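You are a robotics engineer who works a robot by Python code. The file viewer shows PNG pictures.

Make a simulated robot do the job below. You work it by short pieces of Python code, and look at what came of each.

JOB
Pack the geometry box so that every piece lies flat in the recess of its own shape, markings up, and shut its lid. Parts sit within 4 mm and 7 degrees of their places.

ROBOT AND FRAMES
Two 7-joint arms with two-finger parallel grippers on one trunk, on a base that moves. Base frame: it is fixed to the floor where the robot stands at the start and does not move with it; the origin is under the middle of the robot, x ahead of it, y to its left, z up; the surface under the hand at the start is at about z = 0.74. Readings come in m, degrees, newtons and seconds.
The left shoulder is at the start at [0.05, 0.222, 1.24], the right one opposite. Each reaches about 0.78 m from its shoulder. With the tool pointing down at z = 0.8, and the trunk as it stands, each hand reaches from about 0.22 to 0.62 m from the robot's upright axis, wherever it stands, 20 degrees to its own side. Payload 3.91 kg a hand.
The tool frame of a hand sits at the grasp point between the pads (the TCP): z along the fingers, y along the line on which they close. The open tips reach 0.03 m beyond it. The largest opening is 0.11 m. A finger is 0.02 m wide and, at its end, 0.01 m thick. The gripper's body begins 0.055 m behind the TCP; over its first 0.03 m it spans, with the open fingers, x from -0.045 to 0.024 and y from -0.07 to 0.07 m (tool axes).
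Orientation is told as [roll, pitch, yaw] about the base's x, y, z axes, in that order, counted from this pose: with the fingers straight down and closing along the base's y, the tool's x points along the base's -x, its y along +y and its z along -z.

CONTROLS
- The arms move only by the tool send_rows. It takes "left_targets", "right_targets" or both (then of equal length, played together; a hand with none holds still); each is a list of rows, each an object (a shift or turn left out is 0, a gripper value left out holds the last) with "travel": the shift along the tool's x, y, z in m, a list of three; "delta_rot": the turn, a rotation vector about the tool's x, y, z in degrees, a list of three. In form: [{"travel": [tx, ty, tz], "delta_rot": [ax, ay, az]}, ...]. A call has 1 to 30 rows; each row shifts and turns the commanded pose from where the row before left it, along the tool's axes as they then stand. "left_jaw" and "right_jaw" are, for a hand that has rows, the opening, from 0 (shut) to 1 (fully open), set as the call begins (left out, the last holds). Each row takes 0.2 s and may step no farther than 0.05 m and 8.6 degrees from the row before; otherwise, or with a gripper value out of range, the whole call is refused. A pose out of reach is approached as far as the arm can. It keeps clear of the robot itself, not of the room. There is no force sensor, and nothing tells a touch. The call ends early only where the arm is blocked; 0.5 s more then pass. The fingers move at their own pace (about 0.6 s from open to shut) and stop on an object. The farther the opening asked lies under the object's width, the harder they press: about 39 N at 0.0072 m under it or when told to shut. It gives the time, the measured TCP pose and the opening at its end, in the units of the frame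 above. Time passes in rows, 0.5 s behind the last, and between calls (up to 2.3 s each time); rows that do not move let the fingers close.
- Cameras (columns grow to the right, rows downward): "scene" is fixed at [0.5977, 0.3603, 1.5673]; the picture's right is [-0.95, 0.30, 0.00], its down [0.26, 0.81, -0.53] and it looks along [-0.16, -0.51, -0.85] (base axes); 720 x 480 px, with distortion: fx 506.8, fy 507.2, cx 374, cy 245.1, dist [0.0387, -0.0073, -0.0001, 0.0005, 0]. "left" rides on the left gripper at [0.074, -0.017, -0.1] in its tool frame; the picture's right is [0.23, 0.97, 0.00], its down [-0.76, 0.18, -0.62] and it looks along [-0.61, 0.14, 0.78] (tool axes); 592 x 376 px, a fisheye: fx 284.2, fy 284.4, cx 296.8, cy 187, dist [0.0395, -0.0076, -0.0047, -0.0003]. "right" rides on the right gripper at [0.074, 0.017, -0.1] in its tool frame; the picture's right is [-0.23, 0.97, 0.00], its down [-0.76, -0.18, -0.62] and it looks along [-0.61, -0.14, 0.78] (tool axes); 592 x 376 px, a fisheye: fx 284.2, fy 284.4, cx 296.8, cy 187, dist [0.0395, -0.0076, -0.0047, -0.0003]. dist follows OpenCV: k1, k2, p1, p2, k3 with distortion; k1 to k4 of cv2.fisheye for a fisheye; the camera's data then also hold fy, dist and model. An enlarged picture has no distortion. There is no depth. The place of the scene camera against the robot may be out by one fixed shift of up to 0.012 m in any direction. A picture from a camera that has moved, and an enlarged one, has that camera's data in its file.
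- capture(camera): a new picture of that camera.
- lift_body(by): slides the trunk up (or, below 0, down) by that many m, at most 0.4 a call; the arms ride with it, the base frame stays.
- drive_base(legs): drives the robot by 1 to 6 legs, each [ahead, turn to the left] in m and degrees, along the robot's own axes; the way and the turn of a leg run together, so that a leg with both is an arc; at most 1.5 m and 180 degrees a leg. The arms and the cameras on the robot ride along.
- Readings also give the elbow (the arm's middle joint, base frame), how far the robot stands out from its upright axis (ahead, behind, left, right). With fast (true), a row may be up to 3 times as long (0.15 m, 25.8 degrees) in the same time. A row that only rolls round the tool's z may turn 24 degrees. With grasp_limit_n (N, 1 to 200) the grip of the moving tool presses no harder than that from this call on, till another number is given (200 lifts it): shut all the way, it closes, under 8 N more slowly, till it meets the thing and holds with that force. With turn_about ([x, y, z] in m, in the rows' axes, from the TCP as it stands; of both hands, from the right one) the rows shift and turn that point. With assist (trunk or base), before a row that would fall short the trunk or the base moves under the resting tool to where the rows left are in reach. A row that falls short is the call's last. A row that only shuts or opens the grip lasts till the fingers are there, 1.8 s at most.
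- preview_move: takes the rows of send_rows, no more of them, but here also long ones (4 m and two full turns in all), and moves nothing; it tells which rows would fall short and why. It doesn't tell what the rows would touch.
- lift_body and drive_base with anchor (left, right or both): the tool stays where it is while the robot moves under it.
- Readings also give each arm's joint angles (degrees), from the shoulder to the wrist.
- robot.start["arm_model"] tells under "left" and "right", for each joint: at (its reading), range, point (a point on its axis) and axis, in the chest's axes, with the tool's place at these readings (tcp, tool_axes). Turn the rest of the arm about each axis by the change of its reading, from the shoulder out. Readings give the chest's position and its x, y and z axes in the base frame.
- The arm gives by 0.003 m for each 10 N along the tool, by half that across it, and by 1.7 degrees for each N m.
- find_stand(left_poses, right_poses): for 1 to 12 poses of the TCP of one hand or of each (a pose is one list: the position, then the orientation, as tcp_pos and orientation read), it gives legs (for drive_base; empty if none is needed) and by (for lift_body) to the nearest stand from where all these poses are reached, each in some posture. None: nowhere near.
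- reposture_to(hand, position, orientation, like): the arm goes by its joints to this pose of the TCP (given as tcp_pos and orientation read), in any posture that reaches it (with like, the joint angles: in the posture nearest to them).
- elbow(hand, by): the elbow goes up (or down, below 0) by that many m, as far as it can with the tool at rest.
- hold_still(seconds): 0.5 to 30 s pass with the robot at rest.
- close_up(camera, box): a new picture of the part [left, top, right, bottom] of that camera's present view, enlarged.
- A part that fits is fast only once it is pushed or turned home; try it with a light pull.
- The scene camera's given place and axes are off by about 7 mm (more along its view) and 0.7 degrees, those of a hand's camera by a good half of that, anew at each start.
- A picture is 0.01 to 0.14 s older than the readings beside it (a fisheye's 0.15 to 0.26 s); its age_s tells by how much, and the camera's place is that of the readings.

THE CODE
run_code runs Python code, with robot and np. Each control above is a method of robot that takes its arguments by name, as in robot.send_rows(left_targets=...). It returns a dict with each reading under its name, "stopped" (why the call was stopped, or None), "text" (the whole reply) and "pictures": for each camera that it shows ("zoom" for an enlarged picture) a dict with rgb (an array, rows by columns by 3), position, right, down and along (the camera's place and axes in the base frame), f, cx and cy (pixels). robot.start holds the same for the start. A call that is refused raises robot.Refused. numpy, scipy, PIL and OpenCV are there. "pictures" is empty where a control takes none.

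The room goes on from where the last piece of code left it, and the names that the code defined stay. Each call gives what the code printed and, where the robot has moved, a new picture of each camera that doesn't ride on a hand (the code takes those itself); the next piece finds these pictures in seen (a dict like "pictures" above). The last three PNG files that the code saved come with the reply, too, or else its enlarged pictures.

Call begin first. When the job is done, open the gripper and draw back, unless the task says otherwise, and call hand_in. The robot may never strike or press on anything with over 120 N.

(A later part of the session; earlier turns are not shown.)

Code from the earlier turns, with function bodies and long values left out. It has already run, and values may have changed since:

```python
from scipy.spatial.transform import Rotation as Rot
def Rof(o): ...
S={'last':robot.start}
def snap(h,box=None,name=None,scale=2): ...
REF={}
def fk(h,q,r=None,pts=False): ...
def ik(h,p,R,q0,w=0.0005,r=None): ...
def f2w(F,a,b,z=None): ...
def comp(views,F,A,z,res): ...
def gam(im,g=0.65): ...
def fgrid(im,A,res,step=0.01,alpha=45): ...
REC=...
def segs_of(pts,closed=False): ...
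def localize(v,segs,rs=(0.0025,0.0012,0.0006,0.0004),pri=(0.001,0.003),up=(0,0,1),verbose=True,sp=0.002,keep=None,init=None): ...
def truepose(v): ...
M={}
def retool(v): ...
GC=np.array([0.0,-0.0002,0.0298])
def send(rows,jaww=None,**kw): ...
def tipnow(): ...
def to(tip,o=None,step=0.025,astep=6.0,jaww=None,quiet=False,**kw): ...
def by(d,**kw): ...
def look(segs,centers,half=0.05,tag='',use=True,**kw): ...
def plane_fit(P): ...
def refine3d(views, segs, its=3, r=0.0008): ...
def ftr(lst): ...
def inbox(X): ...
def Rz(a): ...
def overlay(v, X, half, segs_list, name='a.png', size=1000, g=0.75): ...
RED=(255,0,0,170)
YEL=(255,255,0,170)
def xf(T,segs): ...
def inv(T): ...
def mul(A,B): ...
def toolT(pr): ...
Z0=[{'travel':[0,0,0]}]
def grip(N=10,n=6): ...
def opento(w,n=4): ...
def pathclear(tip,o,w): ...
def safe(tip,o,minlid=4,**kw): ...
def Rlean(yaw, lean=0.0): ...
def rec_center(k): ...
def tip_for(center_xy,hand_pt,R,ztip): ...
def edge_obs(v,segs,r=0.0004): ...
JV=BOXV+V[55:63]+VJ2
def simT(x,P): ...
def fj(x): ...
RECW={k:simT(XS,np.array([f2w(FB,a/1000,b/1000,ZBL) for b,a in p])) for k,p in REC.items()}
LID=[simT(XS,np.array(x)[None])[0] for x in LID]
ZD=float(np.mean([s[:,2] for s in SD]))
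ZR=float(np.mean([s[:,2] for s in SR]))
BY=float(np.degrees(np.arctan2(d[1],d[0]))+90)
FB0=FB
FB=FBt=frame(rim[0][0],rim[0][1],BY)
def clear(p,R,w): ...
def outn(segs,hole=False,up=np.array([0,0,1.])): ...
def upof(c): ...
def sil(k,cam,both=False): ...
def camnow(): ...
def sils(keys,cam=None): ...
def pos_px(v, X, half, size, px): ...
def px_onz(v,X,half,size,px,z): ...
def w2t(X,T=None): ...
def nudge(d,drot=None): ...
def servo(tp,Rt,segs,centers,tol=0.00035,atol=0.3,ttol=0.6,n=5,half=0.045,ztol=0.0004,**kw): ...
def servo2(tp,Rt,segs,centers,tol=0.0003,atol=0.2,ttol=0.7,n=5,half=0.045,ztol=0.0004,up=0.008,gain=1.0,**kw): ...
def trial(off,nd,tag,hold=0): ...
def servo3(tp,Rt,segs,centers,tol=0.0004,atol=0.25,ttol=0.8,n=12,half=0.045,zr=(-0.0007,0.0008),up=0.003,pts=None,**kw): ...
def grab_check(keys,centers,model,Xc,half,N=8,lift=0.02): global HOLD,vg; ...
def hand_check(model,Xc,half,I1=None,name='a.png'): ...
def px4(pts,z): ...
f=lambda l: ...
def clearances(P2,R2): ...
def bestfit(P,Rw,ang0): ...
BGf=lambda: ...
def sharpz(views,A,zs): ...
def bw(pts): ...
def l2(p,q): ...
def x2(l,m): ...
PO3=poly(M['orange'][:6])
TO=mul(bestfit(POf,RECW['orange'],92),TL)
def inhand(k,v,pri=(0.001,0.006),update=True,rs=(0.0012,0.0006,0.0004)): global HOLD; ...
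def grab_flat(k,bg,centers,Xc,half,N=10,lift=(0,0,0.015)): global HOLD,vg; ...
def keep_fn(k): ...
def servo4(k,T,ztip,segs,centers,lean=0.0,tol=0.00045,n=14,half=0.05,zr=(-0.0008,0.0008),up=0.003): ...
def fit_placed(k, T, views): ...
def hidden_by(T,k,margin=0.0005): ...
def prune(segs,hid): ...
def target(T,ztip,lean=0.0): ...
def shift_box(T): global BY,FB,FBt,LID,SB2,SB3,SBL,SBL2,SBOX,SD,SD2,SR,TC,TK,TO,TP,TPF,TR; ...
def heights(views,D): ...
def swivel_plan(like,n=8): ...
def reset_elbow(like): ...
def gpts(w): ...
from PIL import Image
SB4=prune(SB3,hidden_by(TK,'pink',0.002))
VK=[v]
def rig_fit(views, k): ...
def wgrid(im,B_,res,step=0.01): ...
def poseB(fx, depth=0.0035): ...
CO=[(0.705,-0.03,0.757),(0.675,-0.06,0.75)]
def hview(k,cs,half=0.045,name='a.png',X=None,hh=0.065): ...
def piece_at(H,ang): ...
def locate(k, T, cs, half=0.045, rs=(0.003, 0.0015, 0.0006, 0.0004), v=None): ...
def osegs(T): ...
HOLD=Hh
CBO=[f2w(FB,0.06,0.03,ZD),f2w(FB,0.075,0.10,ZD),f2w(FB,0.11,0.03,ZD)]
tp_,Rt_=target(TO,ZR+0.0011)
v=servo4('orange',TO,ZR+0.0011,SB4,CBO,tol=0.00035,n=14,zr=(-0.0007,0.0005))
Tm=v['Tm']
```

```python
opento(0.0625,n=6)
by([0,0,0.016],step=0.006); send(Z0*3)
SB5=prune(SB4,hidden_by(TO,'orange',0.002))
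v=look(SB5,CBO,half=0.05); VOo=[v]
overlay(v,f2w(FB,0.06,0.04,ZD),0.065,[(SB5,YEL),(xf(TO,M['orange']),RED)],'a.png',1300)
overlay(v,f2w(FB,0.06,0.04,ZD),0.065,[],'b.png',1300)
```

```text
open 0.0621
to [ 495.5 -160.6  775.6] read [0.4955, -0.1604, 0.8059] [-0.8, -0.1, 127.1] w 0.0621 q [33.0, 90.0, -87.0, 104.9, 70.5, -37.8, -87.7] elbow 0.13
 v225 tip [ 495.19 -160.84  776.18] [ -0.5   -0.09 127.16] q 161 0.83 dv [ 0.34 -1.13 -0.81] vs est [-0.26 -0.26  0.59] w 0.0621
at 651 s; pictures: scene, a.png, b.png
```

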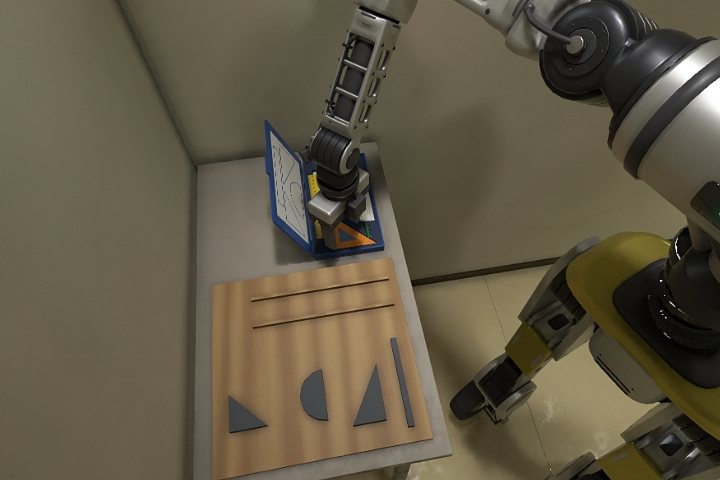

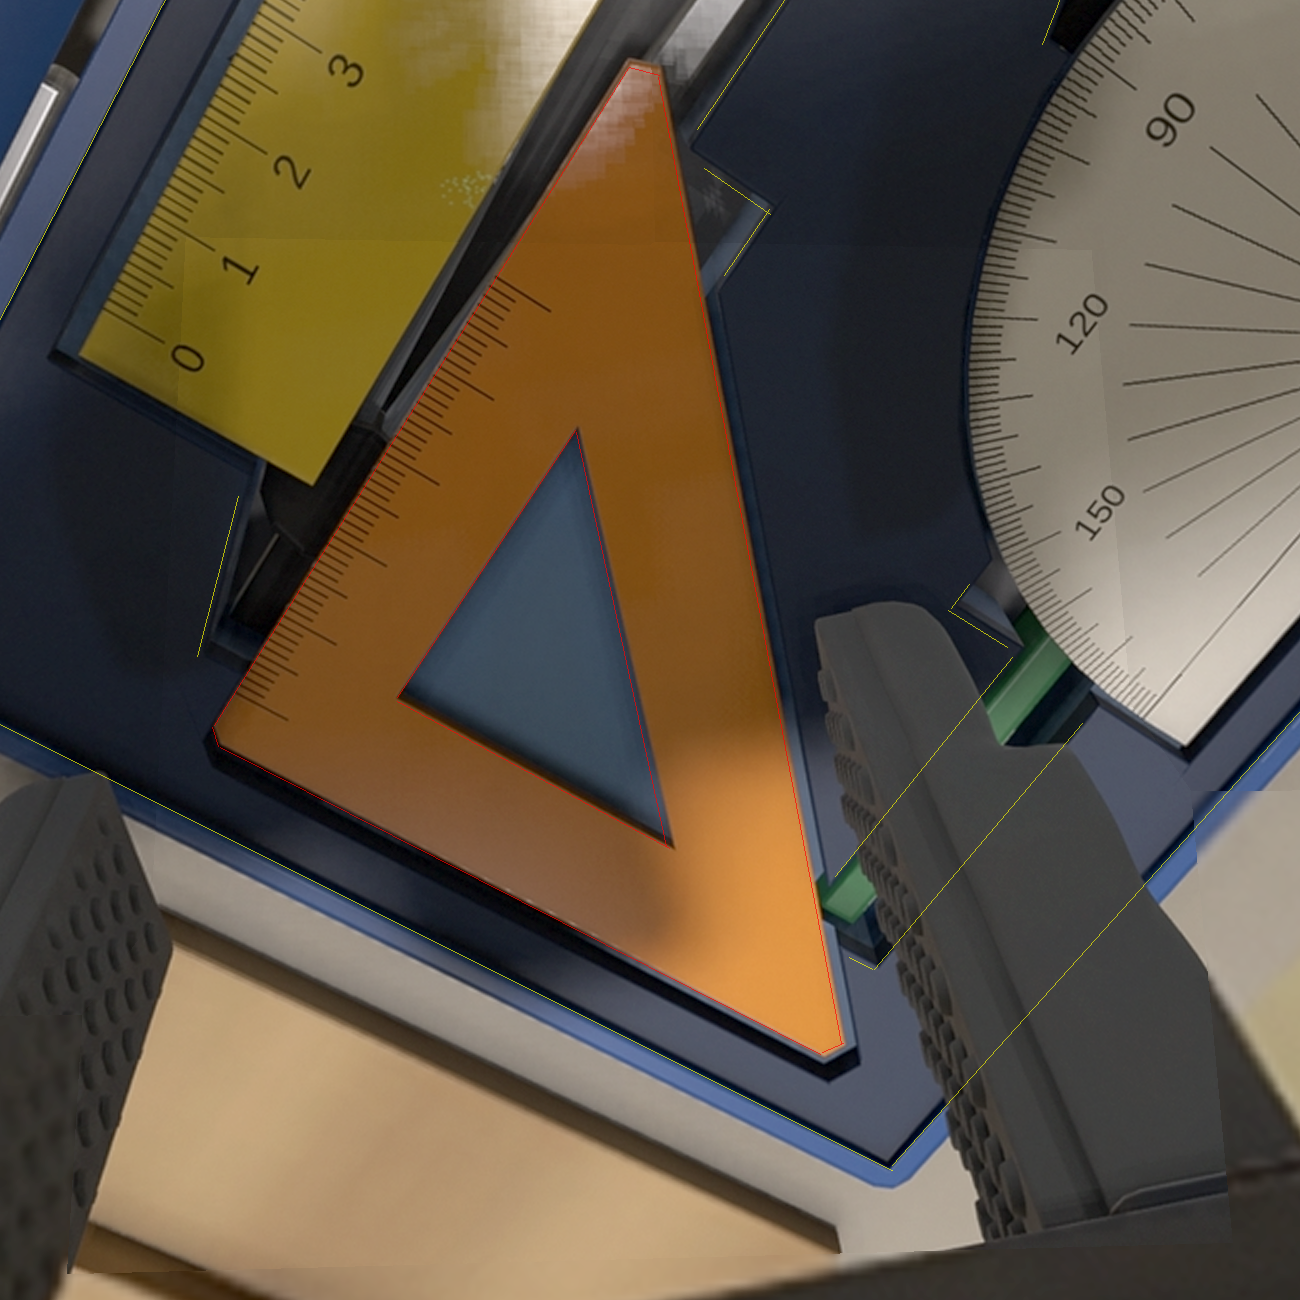

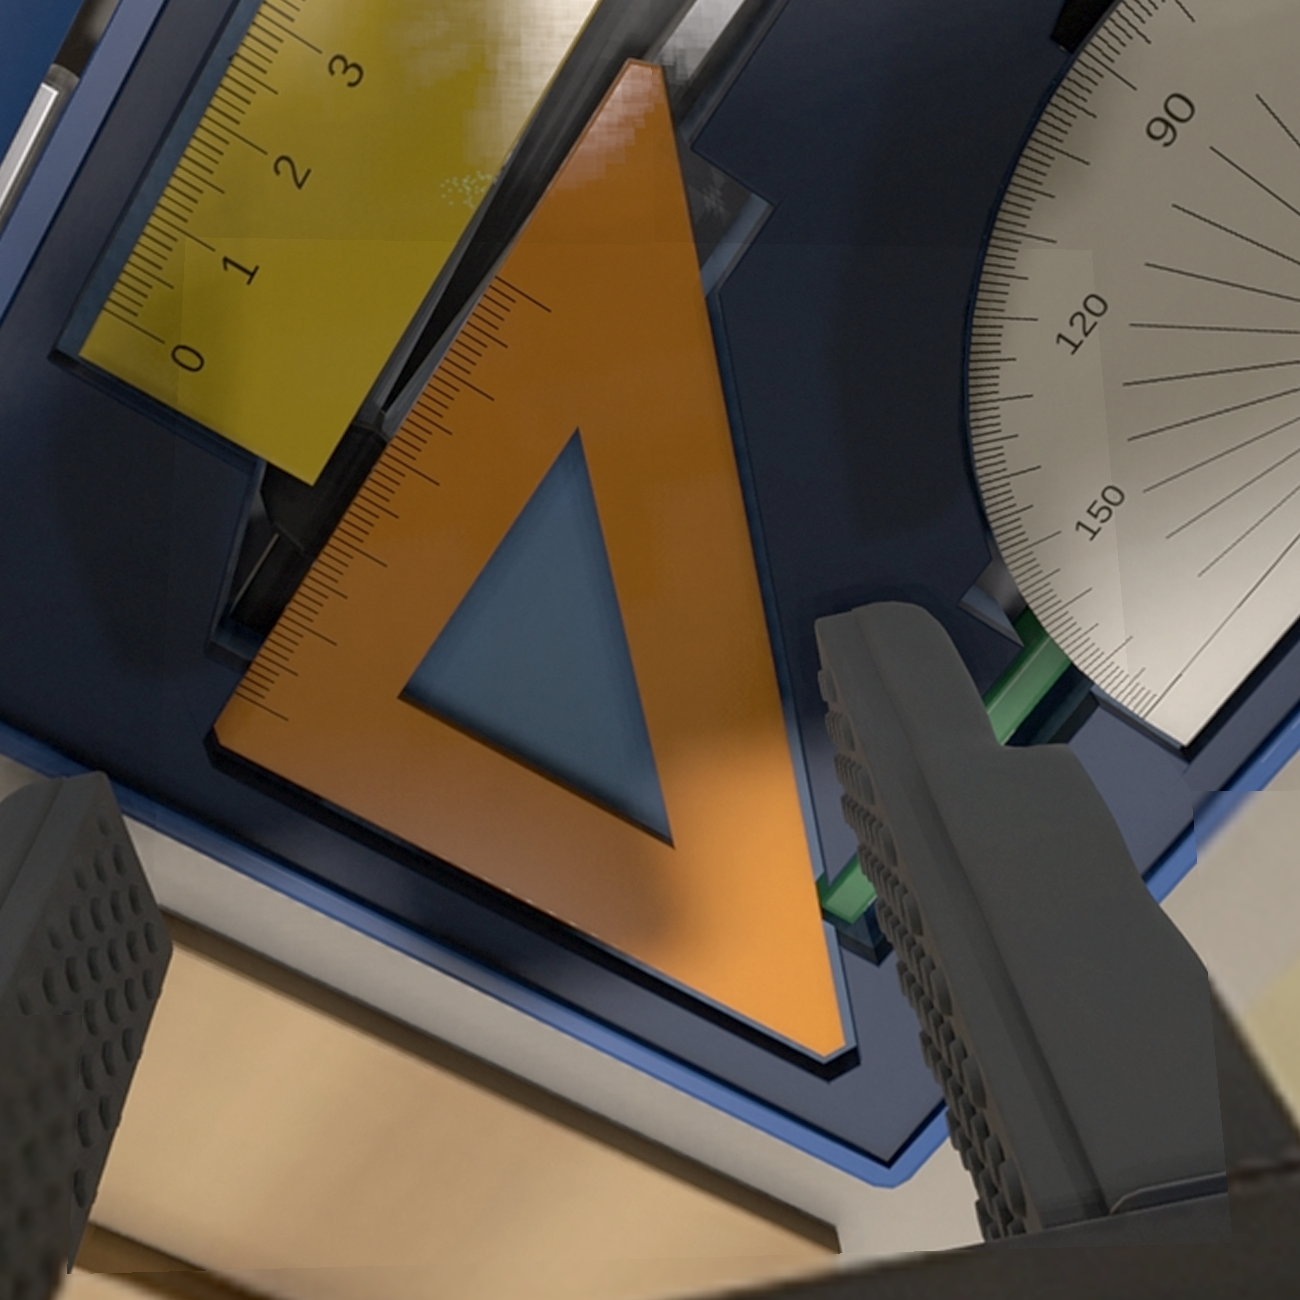

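```python
for tip,yaw in (((0.47,-0.16,0.795),90),((0.47,-0.17,0.80),40),((0.48,-0.16,0.80),-10),((0.475,-0.17,0.80),-60)):
    safe(tip,[0,0,yaw],step=0.015); send(Z0*3)
    v=look(SB5,CBO,half=0.05); VOo.append(v)
heights(VOo,{'marks20':(20,89),'marks40':(40,89),'marks55':(55,89),'tipN':(82,90),'tipF':(9,15),'cornerC':(9,90),'hole':(21,77),'ruler2':(45,112),'ruler5':(75,113),'prot150':(85,25),'prot120':(95,45)})
p=snap('scene',[250,110,400,270],'b.png',1)
overlay(v,f2w(FB,0.06,0.06,ZD),0.08,[(SB5,YEL),(xf(TO,M['orange']),RED)],'a.png',1200)
```

```text
clear {'lid': 30.8, 'side': 145, 'back': 206}
to [ 470. -160.  795.] read [0.47, -0.1591, 0.8238] [-0.4, 0.1, 89.6] w 0.0621 q [31.4, 95.1, -87.3, 111.9, 66.6, -37.3, -45.9] elbow 0.126
 v226 tip [ 469.85 -160.43  794.58] [-0.3   0.02 89.81] q 156 0.96 dv [ 0.89 -1.75  0.28] vs est [-0.15 -0.43 -0.42] w 0.0621
clear {'lid': 55.3, 'side': 148, 'back': 236}
to [ 470. -170.  800.] read [0.4697, -0.1693, 0.8297] [0.1, -0.1, 40.3] w 0.0621 q [31.4, 96.4, -87.1, 111.2, 70.0, -36.8, -0.4] elbow 0.125
 v227 tip [ 469.32 -169.63  799.32] [ 0.02 -0.22 40.26] q 187 0.88 dv [-0.72 -1.47 -0.89] vs est [-0.68  0.37 -0.68] w 0.0621
clear {'lid': 60.7, 'side': 166, 'back': 237}
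to [ 480. -160.  800.] read [0.4796, -0.1596, 0.8286] [-0.4, 0.1, -10.0] w 0.0621 q [32.4, 94.5, -85.6, 111.0, 69.4, -40.1, 51.4] elbow 0.127
 v228 tip [ 480.41 -160.6   800.09] [ -0.38   0.12 -10.14] q 172 0.74 dv [ 0.23 -1.73  0.62] vs est [ 0.41 -0.6   0.09] w 0.0621
clear {'lid': 54.1, 'side': 183, 'back': 232}
to [ 475. -170.  800.] read [0.4753, -0.1688, 0.8293] [0.0, 0.3, -59.8] w 0.0621 q [31.5, 95.9, -86.3, 110.4, 71.3, -37.5, 98.5] elbow 0.126
 v229 tip [ 475.09 -169.71  799.89] [  0.37   0.27 -59.71] q 133 0.80 dv [-0.14 -0.72  0.45] vs est [ 0.09  0.29 -0.11] w 0.0621
marks20 (755.9, 3, 0.94)
marks40 (755.9, 4, 0.87)
marks55 (755.8, 4, 0.82)
tipN (755.2, 4, 0.75)
tipF (757.0, 2, 0.77)
cornerC (755.8, 3, 0.79)
hole (755.6, 5, 0.92)
ruler2 (755.9, 3, 0.9)
ruler5 (755.8, 4, 0.84)
prot150 (755.4, 2, 0.98)
prot120 (755.6, 5, 0.86)
at 665 s; pictures: scene, b.png, a.png
```

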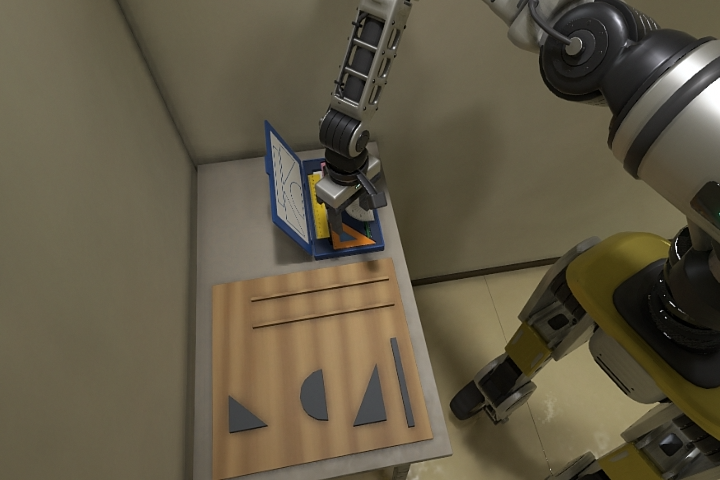

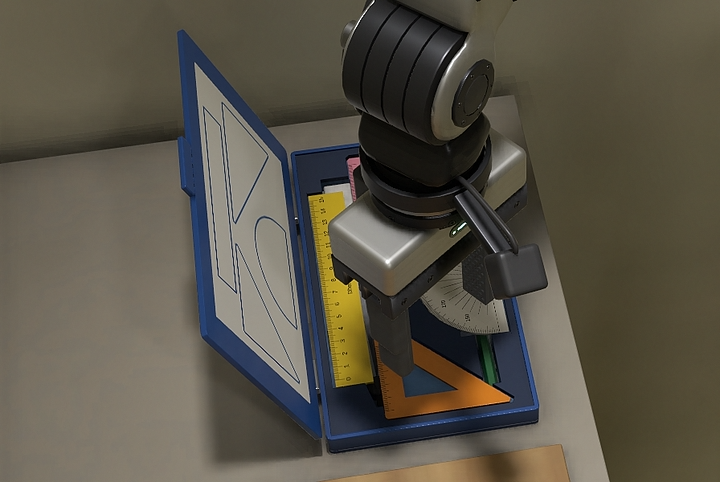

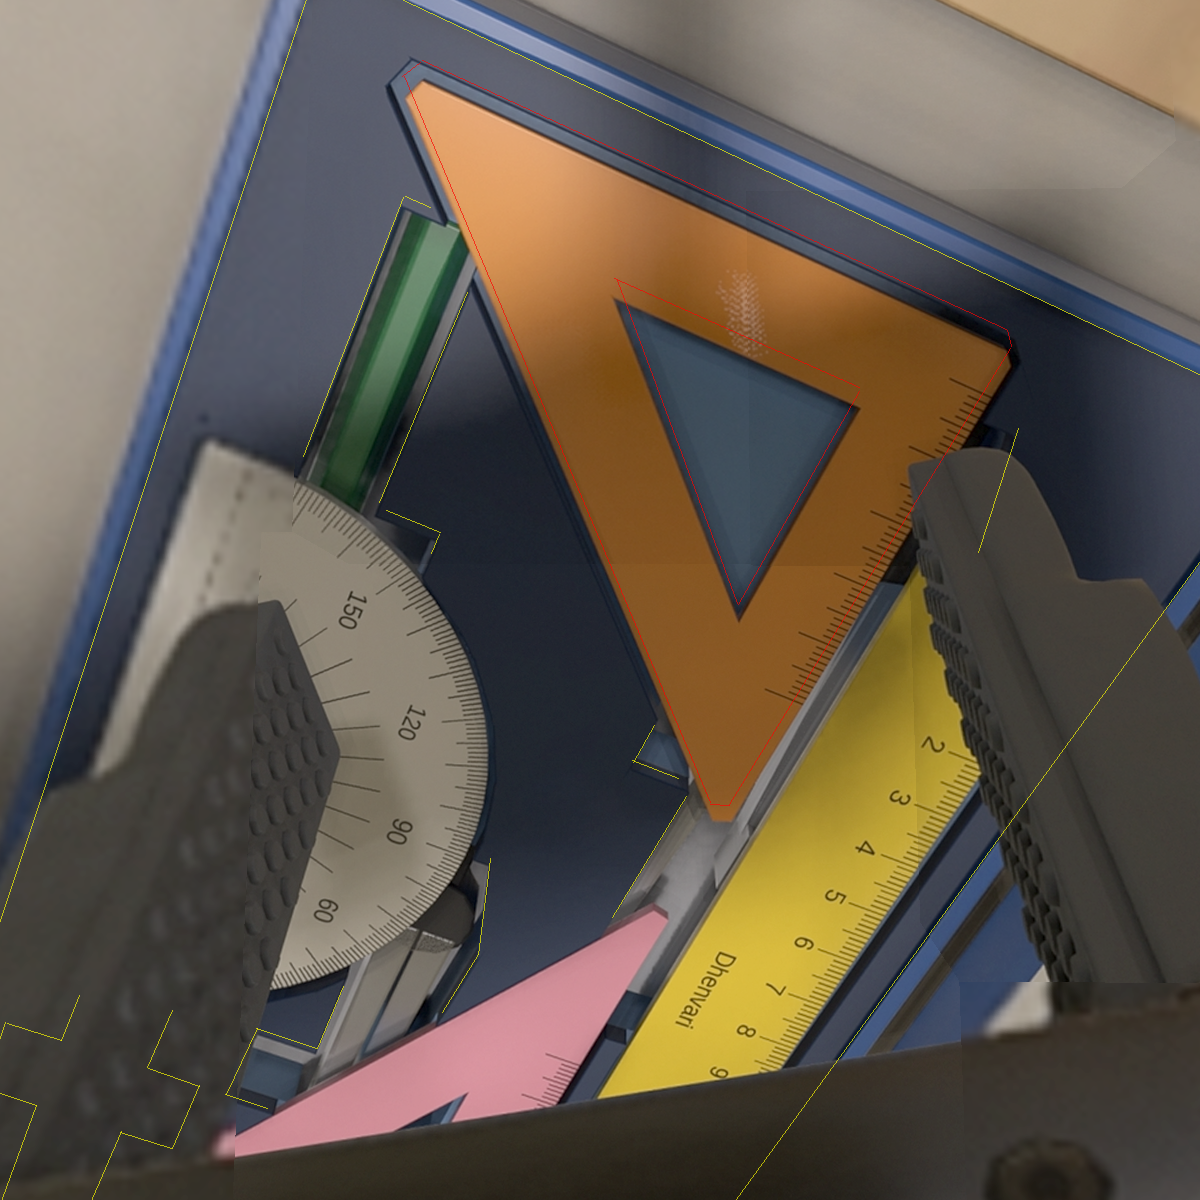

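```python
v=VOo[-1]
localize(v,SB5+xf(TO,M['orange']),rs=(0.0008,0.0006,0.0004),init=v['dv']+np.r_[-0.0022*FB[2],0,0,0,0]*1.0,verbose=True)
d1=v['dv'].copy(); q1_=v['q']
localize(v,SB5,rs=(0.0008,0.0006,0.0004),init=d1)
S['est']=truepose(v)
heights(VOo,{'marks20':(20,89),'marks55':(55,89),'tipN':(82,90),'tipF':(11,17),'legmid':(6,40),'cornerC':(9,90),'hole':(21,77),'hole2':(21,48)})
overlay(v,f2w(FB,0.06,0.06,ZD),0.08,[(SB5,YEL),(xf(TO,M['orange']),RED)],'a.png',1200)
print(np.round([inbox(x) for x in LID],1))
```

```text
loc 229 n 212 of 697 inl 0.73 dp [0.09 2.1  1.99] dr [-0.11  0.28 -0.  ] sd [0.19 0.11 0.15]
loc 229 n 84 of 515 inl 0.80 dp [-0.02  0.45  0.52] dr [ 0.04 -0.09 -0.04] sd [0.18 0.15 0.16]
marks20 (755.9, 3, 0.94)
marks55 (754.4, 4, 0.78)
tipN (754.8, 4, 0.71)
tipF (755.5, 3, 0.77)
legmid (755.7, 4, 0.53)
cornerC (756.0, 3, 0.78)
hole (755.4, 5, 0.81)
hole2 (754.4, 5, 0.74)
[[ 25.8 142.2 782.5]
 [ 90.2 165.5 842.4]
 [107.4 165.1 843.1]
 [ 49.9 175.5 866.3]
 [181.3 174.3 866.9]
 [ 96.1 185.  883.9]
 [ 96.1 188.6 891.4]
 [134.9 186.9 892.5]
 [135.5 183.6 884.8]]
at 665 s; pictures: a.png
```

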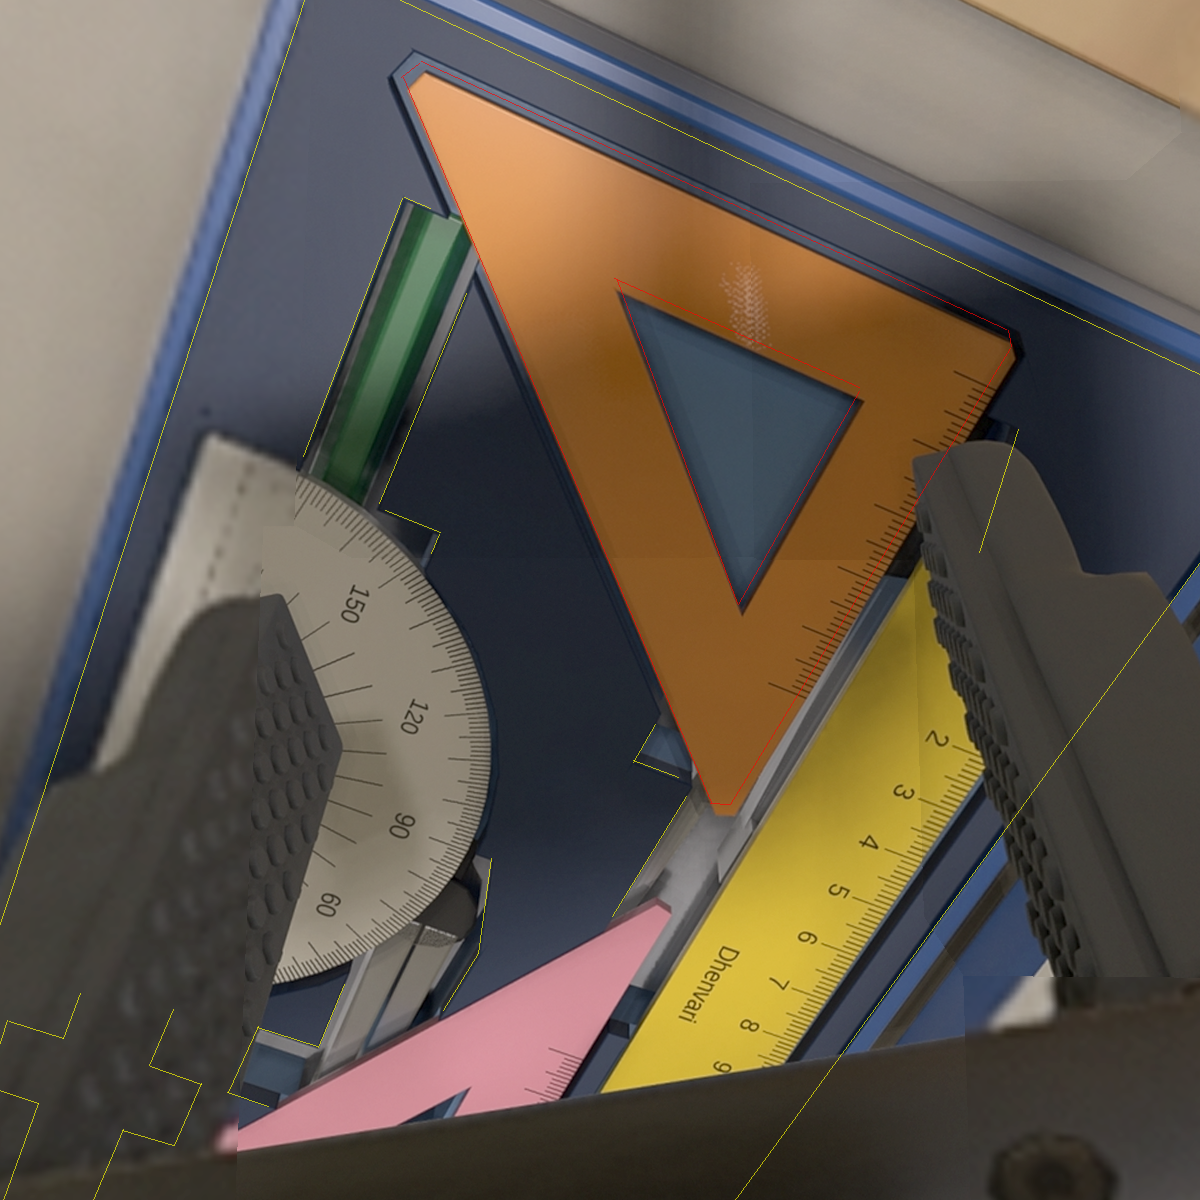

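```python
safe((0.46,-0.20,0.83),[0,0,-8],step=0.015)
safe(f2w(FB,0.035,0.116,0.86),[0,0,BY],step=0.015,jaww=0.03); send(Z0*3)
va=look(SB5,[f2w(FB,0.05,0.05,ZD),f2w(FB,0.05,0.18,ZD),f2w(FB,0.0,0.116,ZD)],half=0.06)
Image.fromarray(gam(va['fish']['rgb'],0.75)).resize((1184,752),Image.BICUBIC).save('a.png')
overlay(va,f2w(FB,0.03,0.116,ZD),0.13,[],'b.png',1300)
```

```text
clear {'lid': 54.3, 'side': 152, 'back': 232}
to [ 460. -200.  830.] read [0.4602, -0.1993, 0.8617] [-0.2, -0.1, -8.4] w 0.0621 q [27.6, 104.2, -83.6, 112.8, 78.6, -34.7, 38.8] elbow 0.125
clear {'lid': 94.6, 'side': 107, 'back': 252}
to [ 447.2 -243.3  860. ] read [0.4464, -0.2438, 0.8909] [0.0, 0.1, -8.3] w 0.0418 q [30.7, 111.7, -86.9, 110.3, 93.2, -33.8, 20.8] elbow 0.127
 v230 tip [ 447.44 -244.55  860.01] [-0.04  0.21 -8.22] q 358 0.83 dv [ 0.21 -0.21 -0.63] vs est [ 0.24 -1.23  0.01] w 0.0356
at 670 s; pictures: scene, a.png, b.png
```

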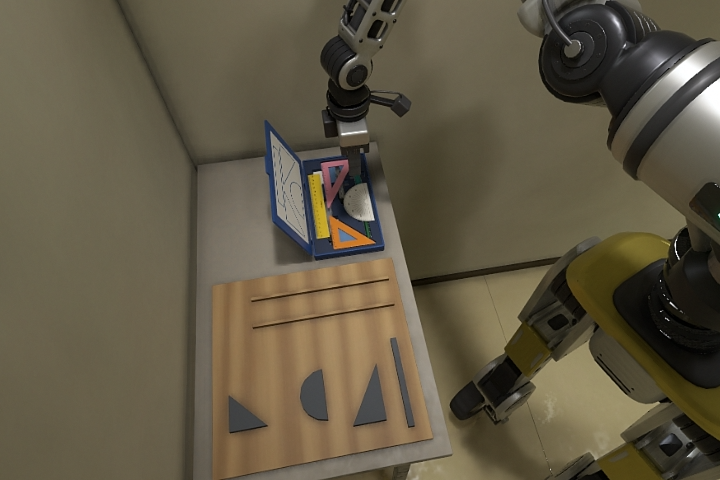

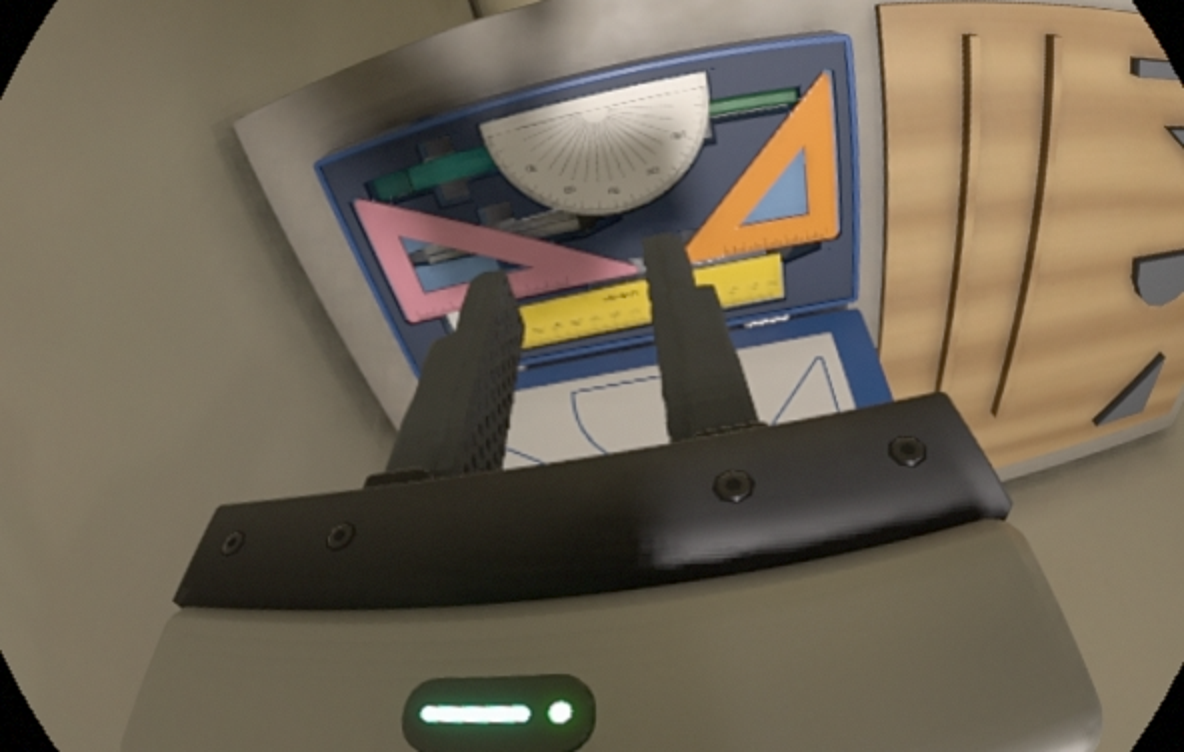

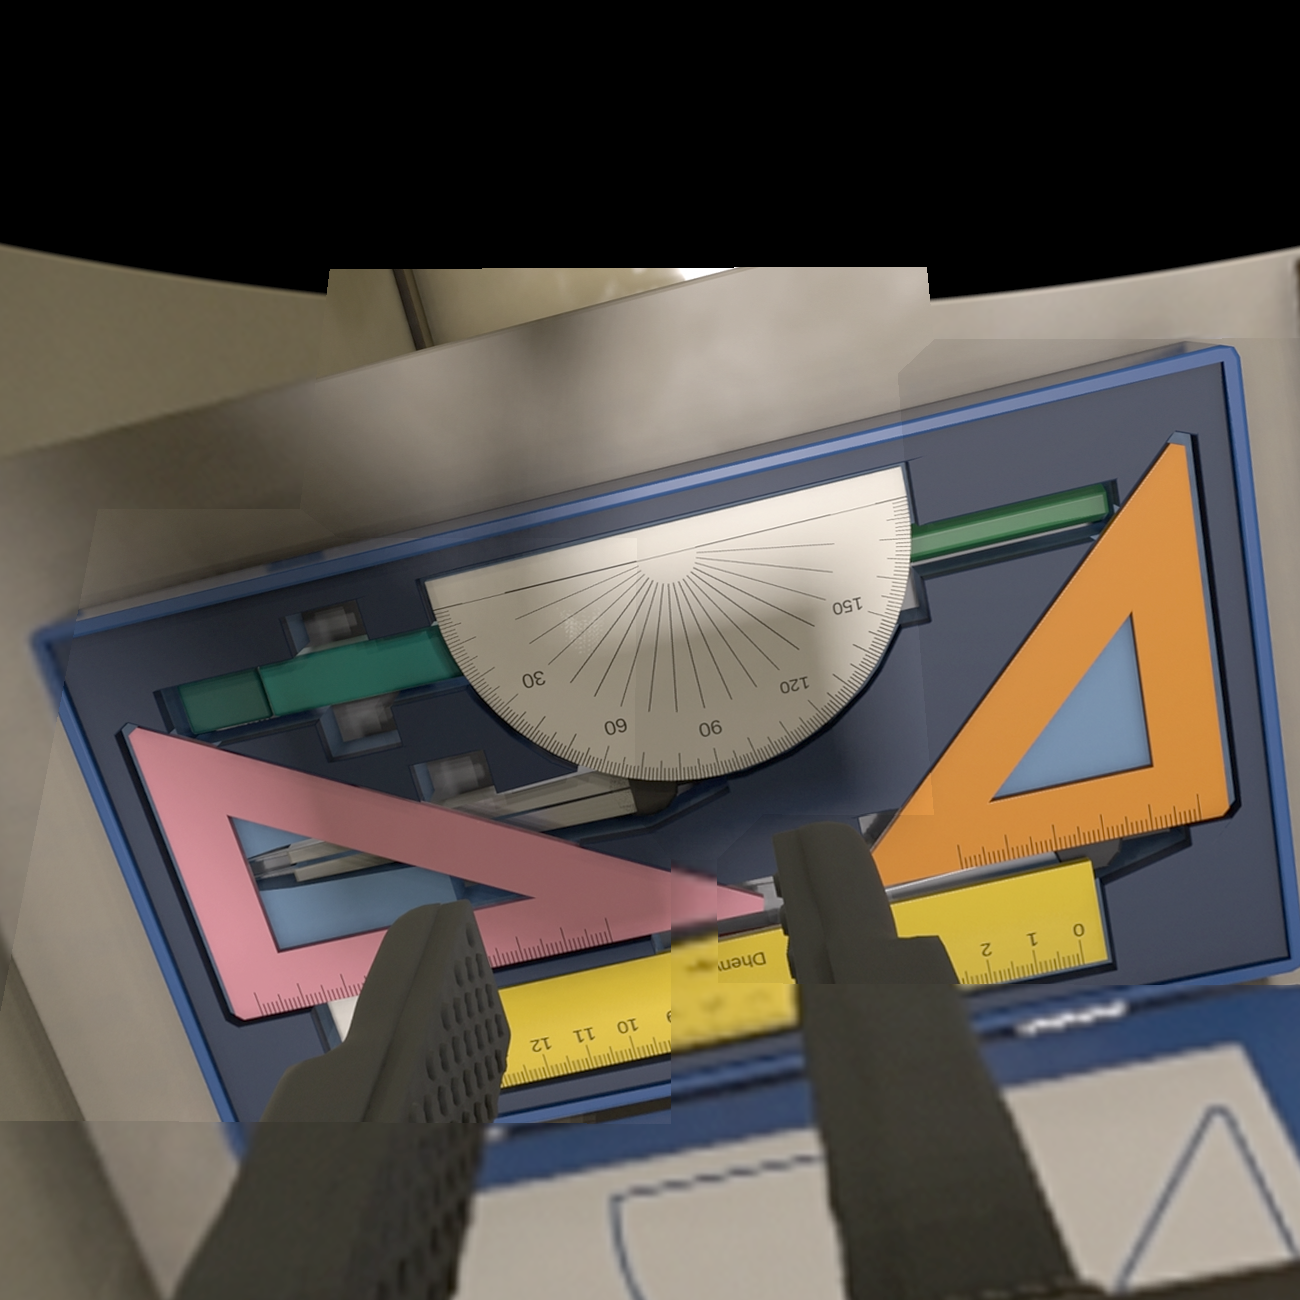

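```python
print(REC.keys(),RECW.keys(),list(REF.keys()) if isinstance(REF,dict) else type(REF))
A=(-0.008,0.14,-0.008,0.242)
try:
    im=comp(JV,FB0,A,ZD,0.0002); fgrid(gam(im,0.6),A,0.0002,0.02,25).save('a.png')
except Exception as e: print(e)
im=comp([va]+VK+VOo[:4],FB,A,0.7557,0.0002); fgrid(gam(im,0.7),A,0.0002,0.02,25).save('b.png')
snap('scene',[180,130,470,480],'c.png',1.5)
```

```text
dict_keys(['pencil', 'compass', 'divider', 'case', 'eraser']) dict_keys(['pencil', 'compass', 'divider', 'case', 'eraser', 'prot', 'ruler', 'orange', 'pink']) ['box', 'all', 'lid', 'orange', 'teal', 'compass', 'mid', 'front', 'pencil']
at 670 s; pictures: a.png, b.png, c.png
```

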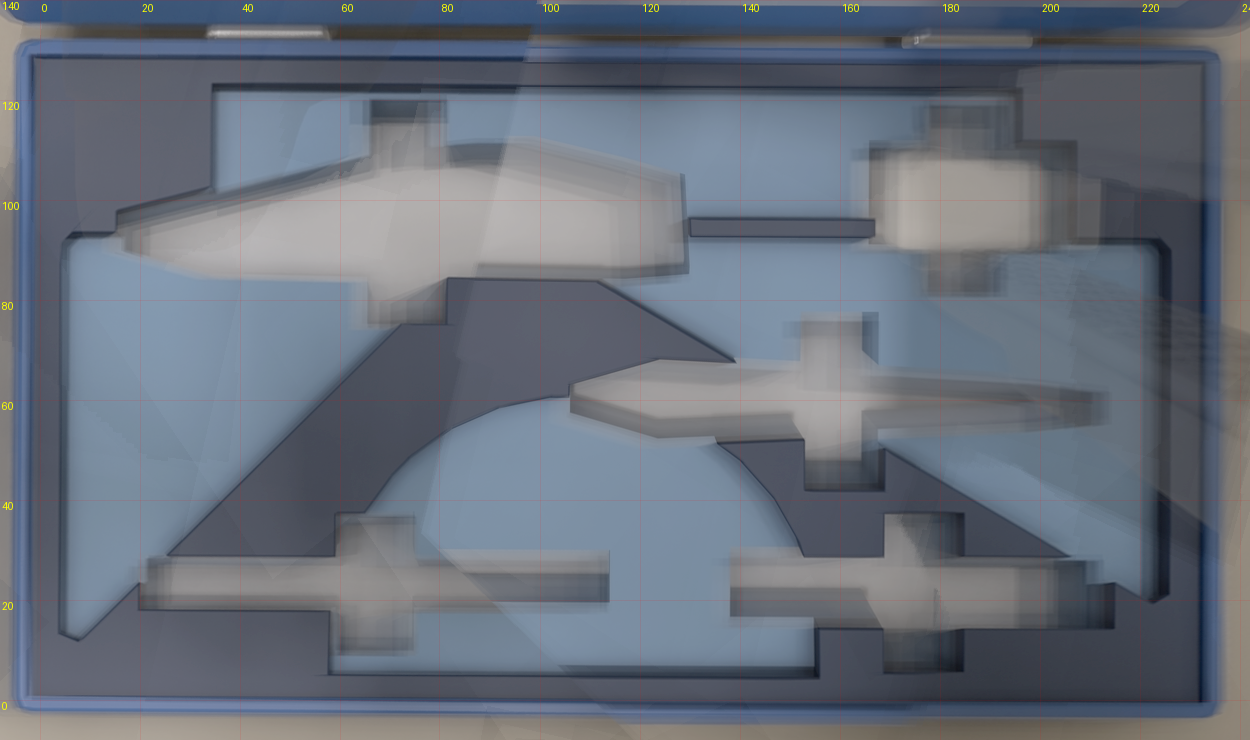

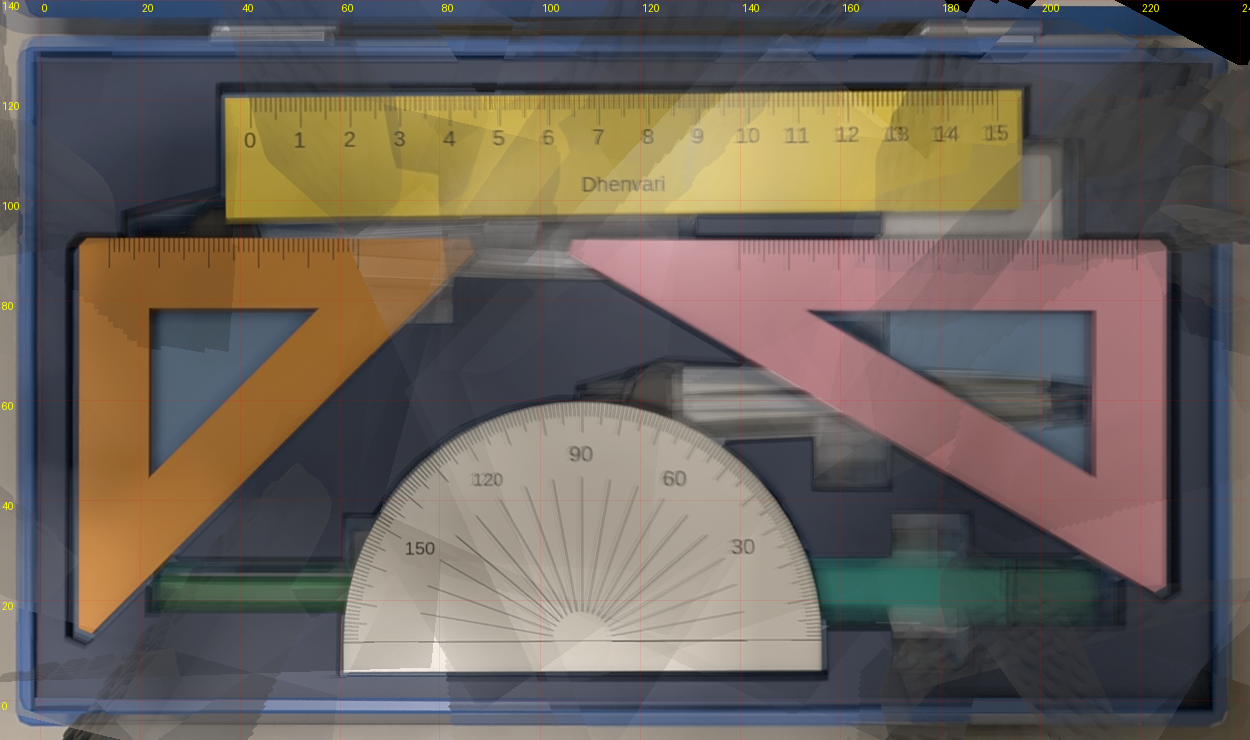

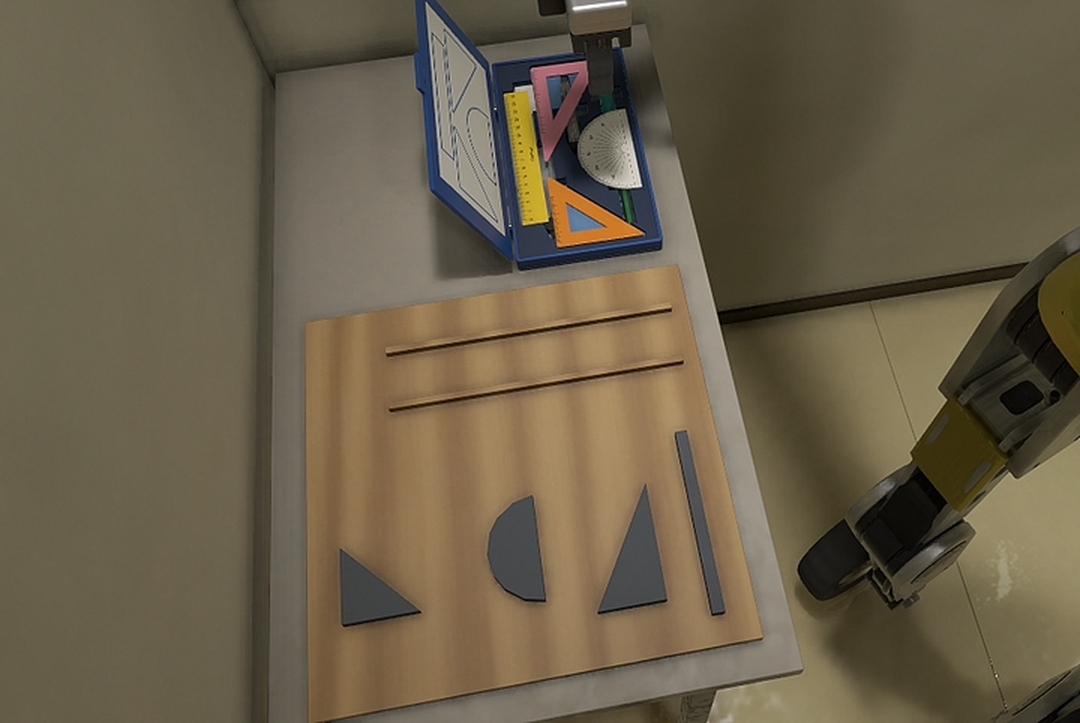

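```python
print([ (j['range']) for j in robot.start['arm_model']['right']['joints']] if 'joints' in robot.start['arm_model']['right'] else robot.start['arm_model']['right'])
HA,HZ=0.1335,0.7590; BL=0.116
def lidpt(th,r,n=0.0,b=None):
    # point at radius r on the lid's inner face, n outwards from it
    t=np.radians(th); return f2w(FB,HA-r*np.cos(t)+n*np.sin(t),BL if b is None else b,HZ+r*np.sin(t)+n*np.cos(t))
def Rphi(phi,yaw): return Rot.from_rotvec(np.r_[FB[2],0]*np.radians(phi)).as_matrix()@Rof([0,0,yaw])
print(inbox(lidpt(111,0.143)), Rphi(45,BY+90)[:,2], FB)
for yaw in (BY+90,BY-90):
    q=np.array(S['last']['right_joint angles']); q[6]-=yaw-BY
    for th,phi in ((111,0),(90,0),(70,15),(50,30),(30,45),(15,55),(10,60),(10,70)):
        R=Rphi(phi,yaw); tip=lidpt(th,0.128,0.002); q,e=ik('right',tip-R@GC,R,q)
        print(round(yaw),th,phi,np.round(q),round(e,4),np.round(fk('right',q,pts=True)[2][3],3))
```

```text
{'at': [42.04, -17.47, 26.03, 84.01, -33.13, -115.17, -25.2], 'range': [[-66.0, 170.0], [-23.0, 147.0], [-147.0, 147.0], [2.0, 144.0], [-164.0, 164.0], [-115.0, 115.0], [-172.0, 172.0]], 'point': [[0.05, -0.1578, 0.0], [0.05, -0.2222, 0.0], [0.107, -0.1954, -0.0632], [0.2552, -0.1413, -0.2007], [0.3417, -0.1699, -0.1765], [0.502, -0.2453, -0.0928], [0.5021, -0.2454, -0.1478]], 'axis': [[0.0, -1.0, 0.0], [-0.7426, 0.0, -0.6697], [0.6388, 0.3001, -0.7084], [-0.1453, -0.8571, -0.4942], [0.8181, -0.385, 0.4272], [-0.4258, -0.9048, -0.0001], [0.002, -0.0008, -1.0]], 'slides': [False, False, False, False, False, False, False], 'tcp': [0.5023, -0.2455, -0.2828], 'tool_axes': [[-1.0, 0.0, -0.002], [0.0, 1.0, -0.0008], [0.002, -0.0008, -1.0]]}
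[116.  184.7 892.5] [ 0.7004 -0.0972 -0.7071] (array([ 0.4285, -0.1236]), array([ 0.9905, -0.1375]), array([-0.1375, -0.9905]))
82 111 0 [ 42.  93. -73.  83.  97. -60. -78.] 0.0001 [ 0.341 -0.26   1.241]
82 90 0 [ 41. 102. -77.  95.  97. -54. -75.] 0.0 [ 0.312 -0.265  1.274]
82 70 15 [ 43. 114. -93. 112.  79. -26. -60.] 0.0001 [ 0.263 -0.263  1.314]
82 50 30 [  84.  130. -132.  118.   43.  -22.  -51.] 0.0002 [ 0.145 -0.25   1.245]
82 30 45 [  98.  145. -145.  113.   27.   -7.  -55.] 1.241 [ 0.08  -0.208  1.191]
82 15 55 [  99.  145. -145.  106.  138.   -6. -167.] 5.8828 [ 0.081 -0.207  1.187]
82 10 60 [ 101.  145. -145.  104.  141.   -8. -170.] 7.8665 [ 0.082 -0.207  1.18 ]
82 10 70 [ 102.  145. -145.  104.  141.   -7. -170.] 10.664 [ 0.084 -0.206  1.173]
-98 111 0 [ 42.  93. -73.  83.  97. -60. 102.] 0.0001 [ 0.342 -0.26   1.241]
-98 90 0 [ 41. 102. -77.  95.  97. -54. 105.] 0.0 [ 0.312 -0.265  1.274]
-98 70 15 [ 43. 114. -93. 112.  79. -26. 120.] 0.0001 [ 0.263 -0.263  1.314]
-98 50 30 [  84.  130. -131.  118.   43.  -22.  129.] 0.0002 [ 0.145 -0.25   1.245]
-98 30 45 [  98.  145. -145.  113.   27.   -7.  125.] 1.2127 [ 0.08  -0.208  1.191]
-98 15 55 [  99.  145. -145.  106.  138.   -5.   13.] 5.853 [ 0.081 -0.207  1.187]
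-98 10 60 [ 100.  145. -145.  103.  155.   -9.   -4.] 7.8119 [ 0.082 -0.207  1.183]
-98 10 70 [ 103.  145. -145.   99.  162.  -15.  -13.] 10.3735 [ 0.085 -0.206  1.17 ]
at 670 s; pictures: none, as the robot has not moved
```

```python
YL=BY+90
safe(f2w(FB,0.06,0.116,0.915),[0,0,20],step=0.02,jaww=0.03,grasp_limit_n=60)
safe(f2w(FB,0.12,0.116,0.92),[0,0,YL],step=0.02); send(Z0*3)
vl1=look(SB5,[f2w(FB,0.06,0.06,ZD),f2w(FB,0.06,0.18,ZD),lidpt(111,0.135)],half=0.05)
safe(f2w(FB,0.183,0.116,0.915),[0,0,YL],step=0.015); send(Z0*3)
vl2=look(SB5,[f2w(FB,0.06,0.06,ZD),f2w(FB,0.06,0.18,ZD),lidpt(111,0.135)],half=0.05)
def lidsegs(th,t=0.003):
    out=[]
    for n in (0,t):
        P=[lidpt(th,r,n,b) for r,b in ((0.002,-0.003),(0.134,-0.003),(0.134,0.096),(0.143,0.096),(0.143,0.135),(0.134,0.135),(0.134,0.236),(0.002,0.236))]
        out+=segs_of(P)
    return out
overlay(vl2,lidpt(111,0.135),0.05,[(lidsegs(111),RED)],'a.png',1100)
overlay(vl1,lidpt(111,0.135),0.05,[(lidsegs(111),RED)],'b.png',1100)
```

```text
clear {'lid': 103.9, 'side': 101, 'back': 233}
to [ 472.  -246.8  915. ] read [0.4713, -0.2443, 0.946] [-0.1, 0.2, 20.4] w 0.0297 q [34.4, 117.0, -79.6, 112.0, 99.2, -44.3, -11.9] elbow 0.127
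clear {'lid': 48.1, 'side': 67, 'back': 169}
to [ 531.4 -255.   920. ] read [0.5311, -0.254, 0.9522] [0.1, 0.1, 82.3] w 0.0297 q [37.9, 108.4, -72.7, 101.0, 99.8, -55.3, -75.2] elbow 0.12
 v231 tip [ 531.18 -253.14  922.27] [ 0.22  0.41 82.33] q 185 0.80 dv [ 0.89  0.59 -0.3 ] vs est [-0.22  1.87  2.27] w 0.0297
clear {'lid': 24.0, 'side': 67, 'back': 106}
to [ 593.8 -263.7  915. ] read [0.5925, -0.2627, 0.9457] [0.1, -0.4, 82.2] w 0.0297 q [39.2, 96.5, -65.7, 85.8, 98.1, -64.3, -78.7] elbow 0.13
 v232 tip [ 592.91 -263.08  913.8 ] [ 0.3  -0.32 82.25] q 298 0.86 dv [ 0.46  0.13 -1.01] vs est [-0.89  0.59 -1.2 ] w 0.0297
at 678 s; pictures: scene, a.png, b.png
```

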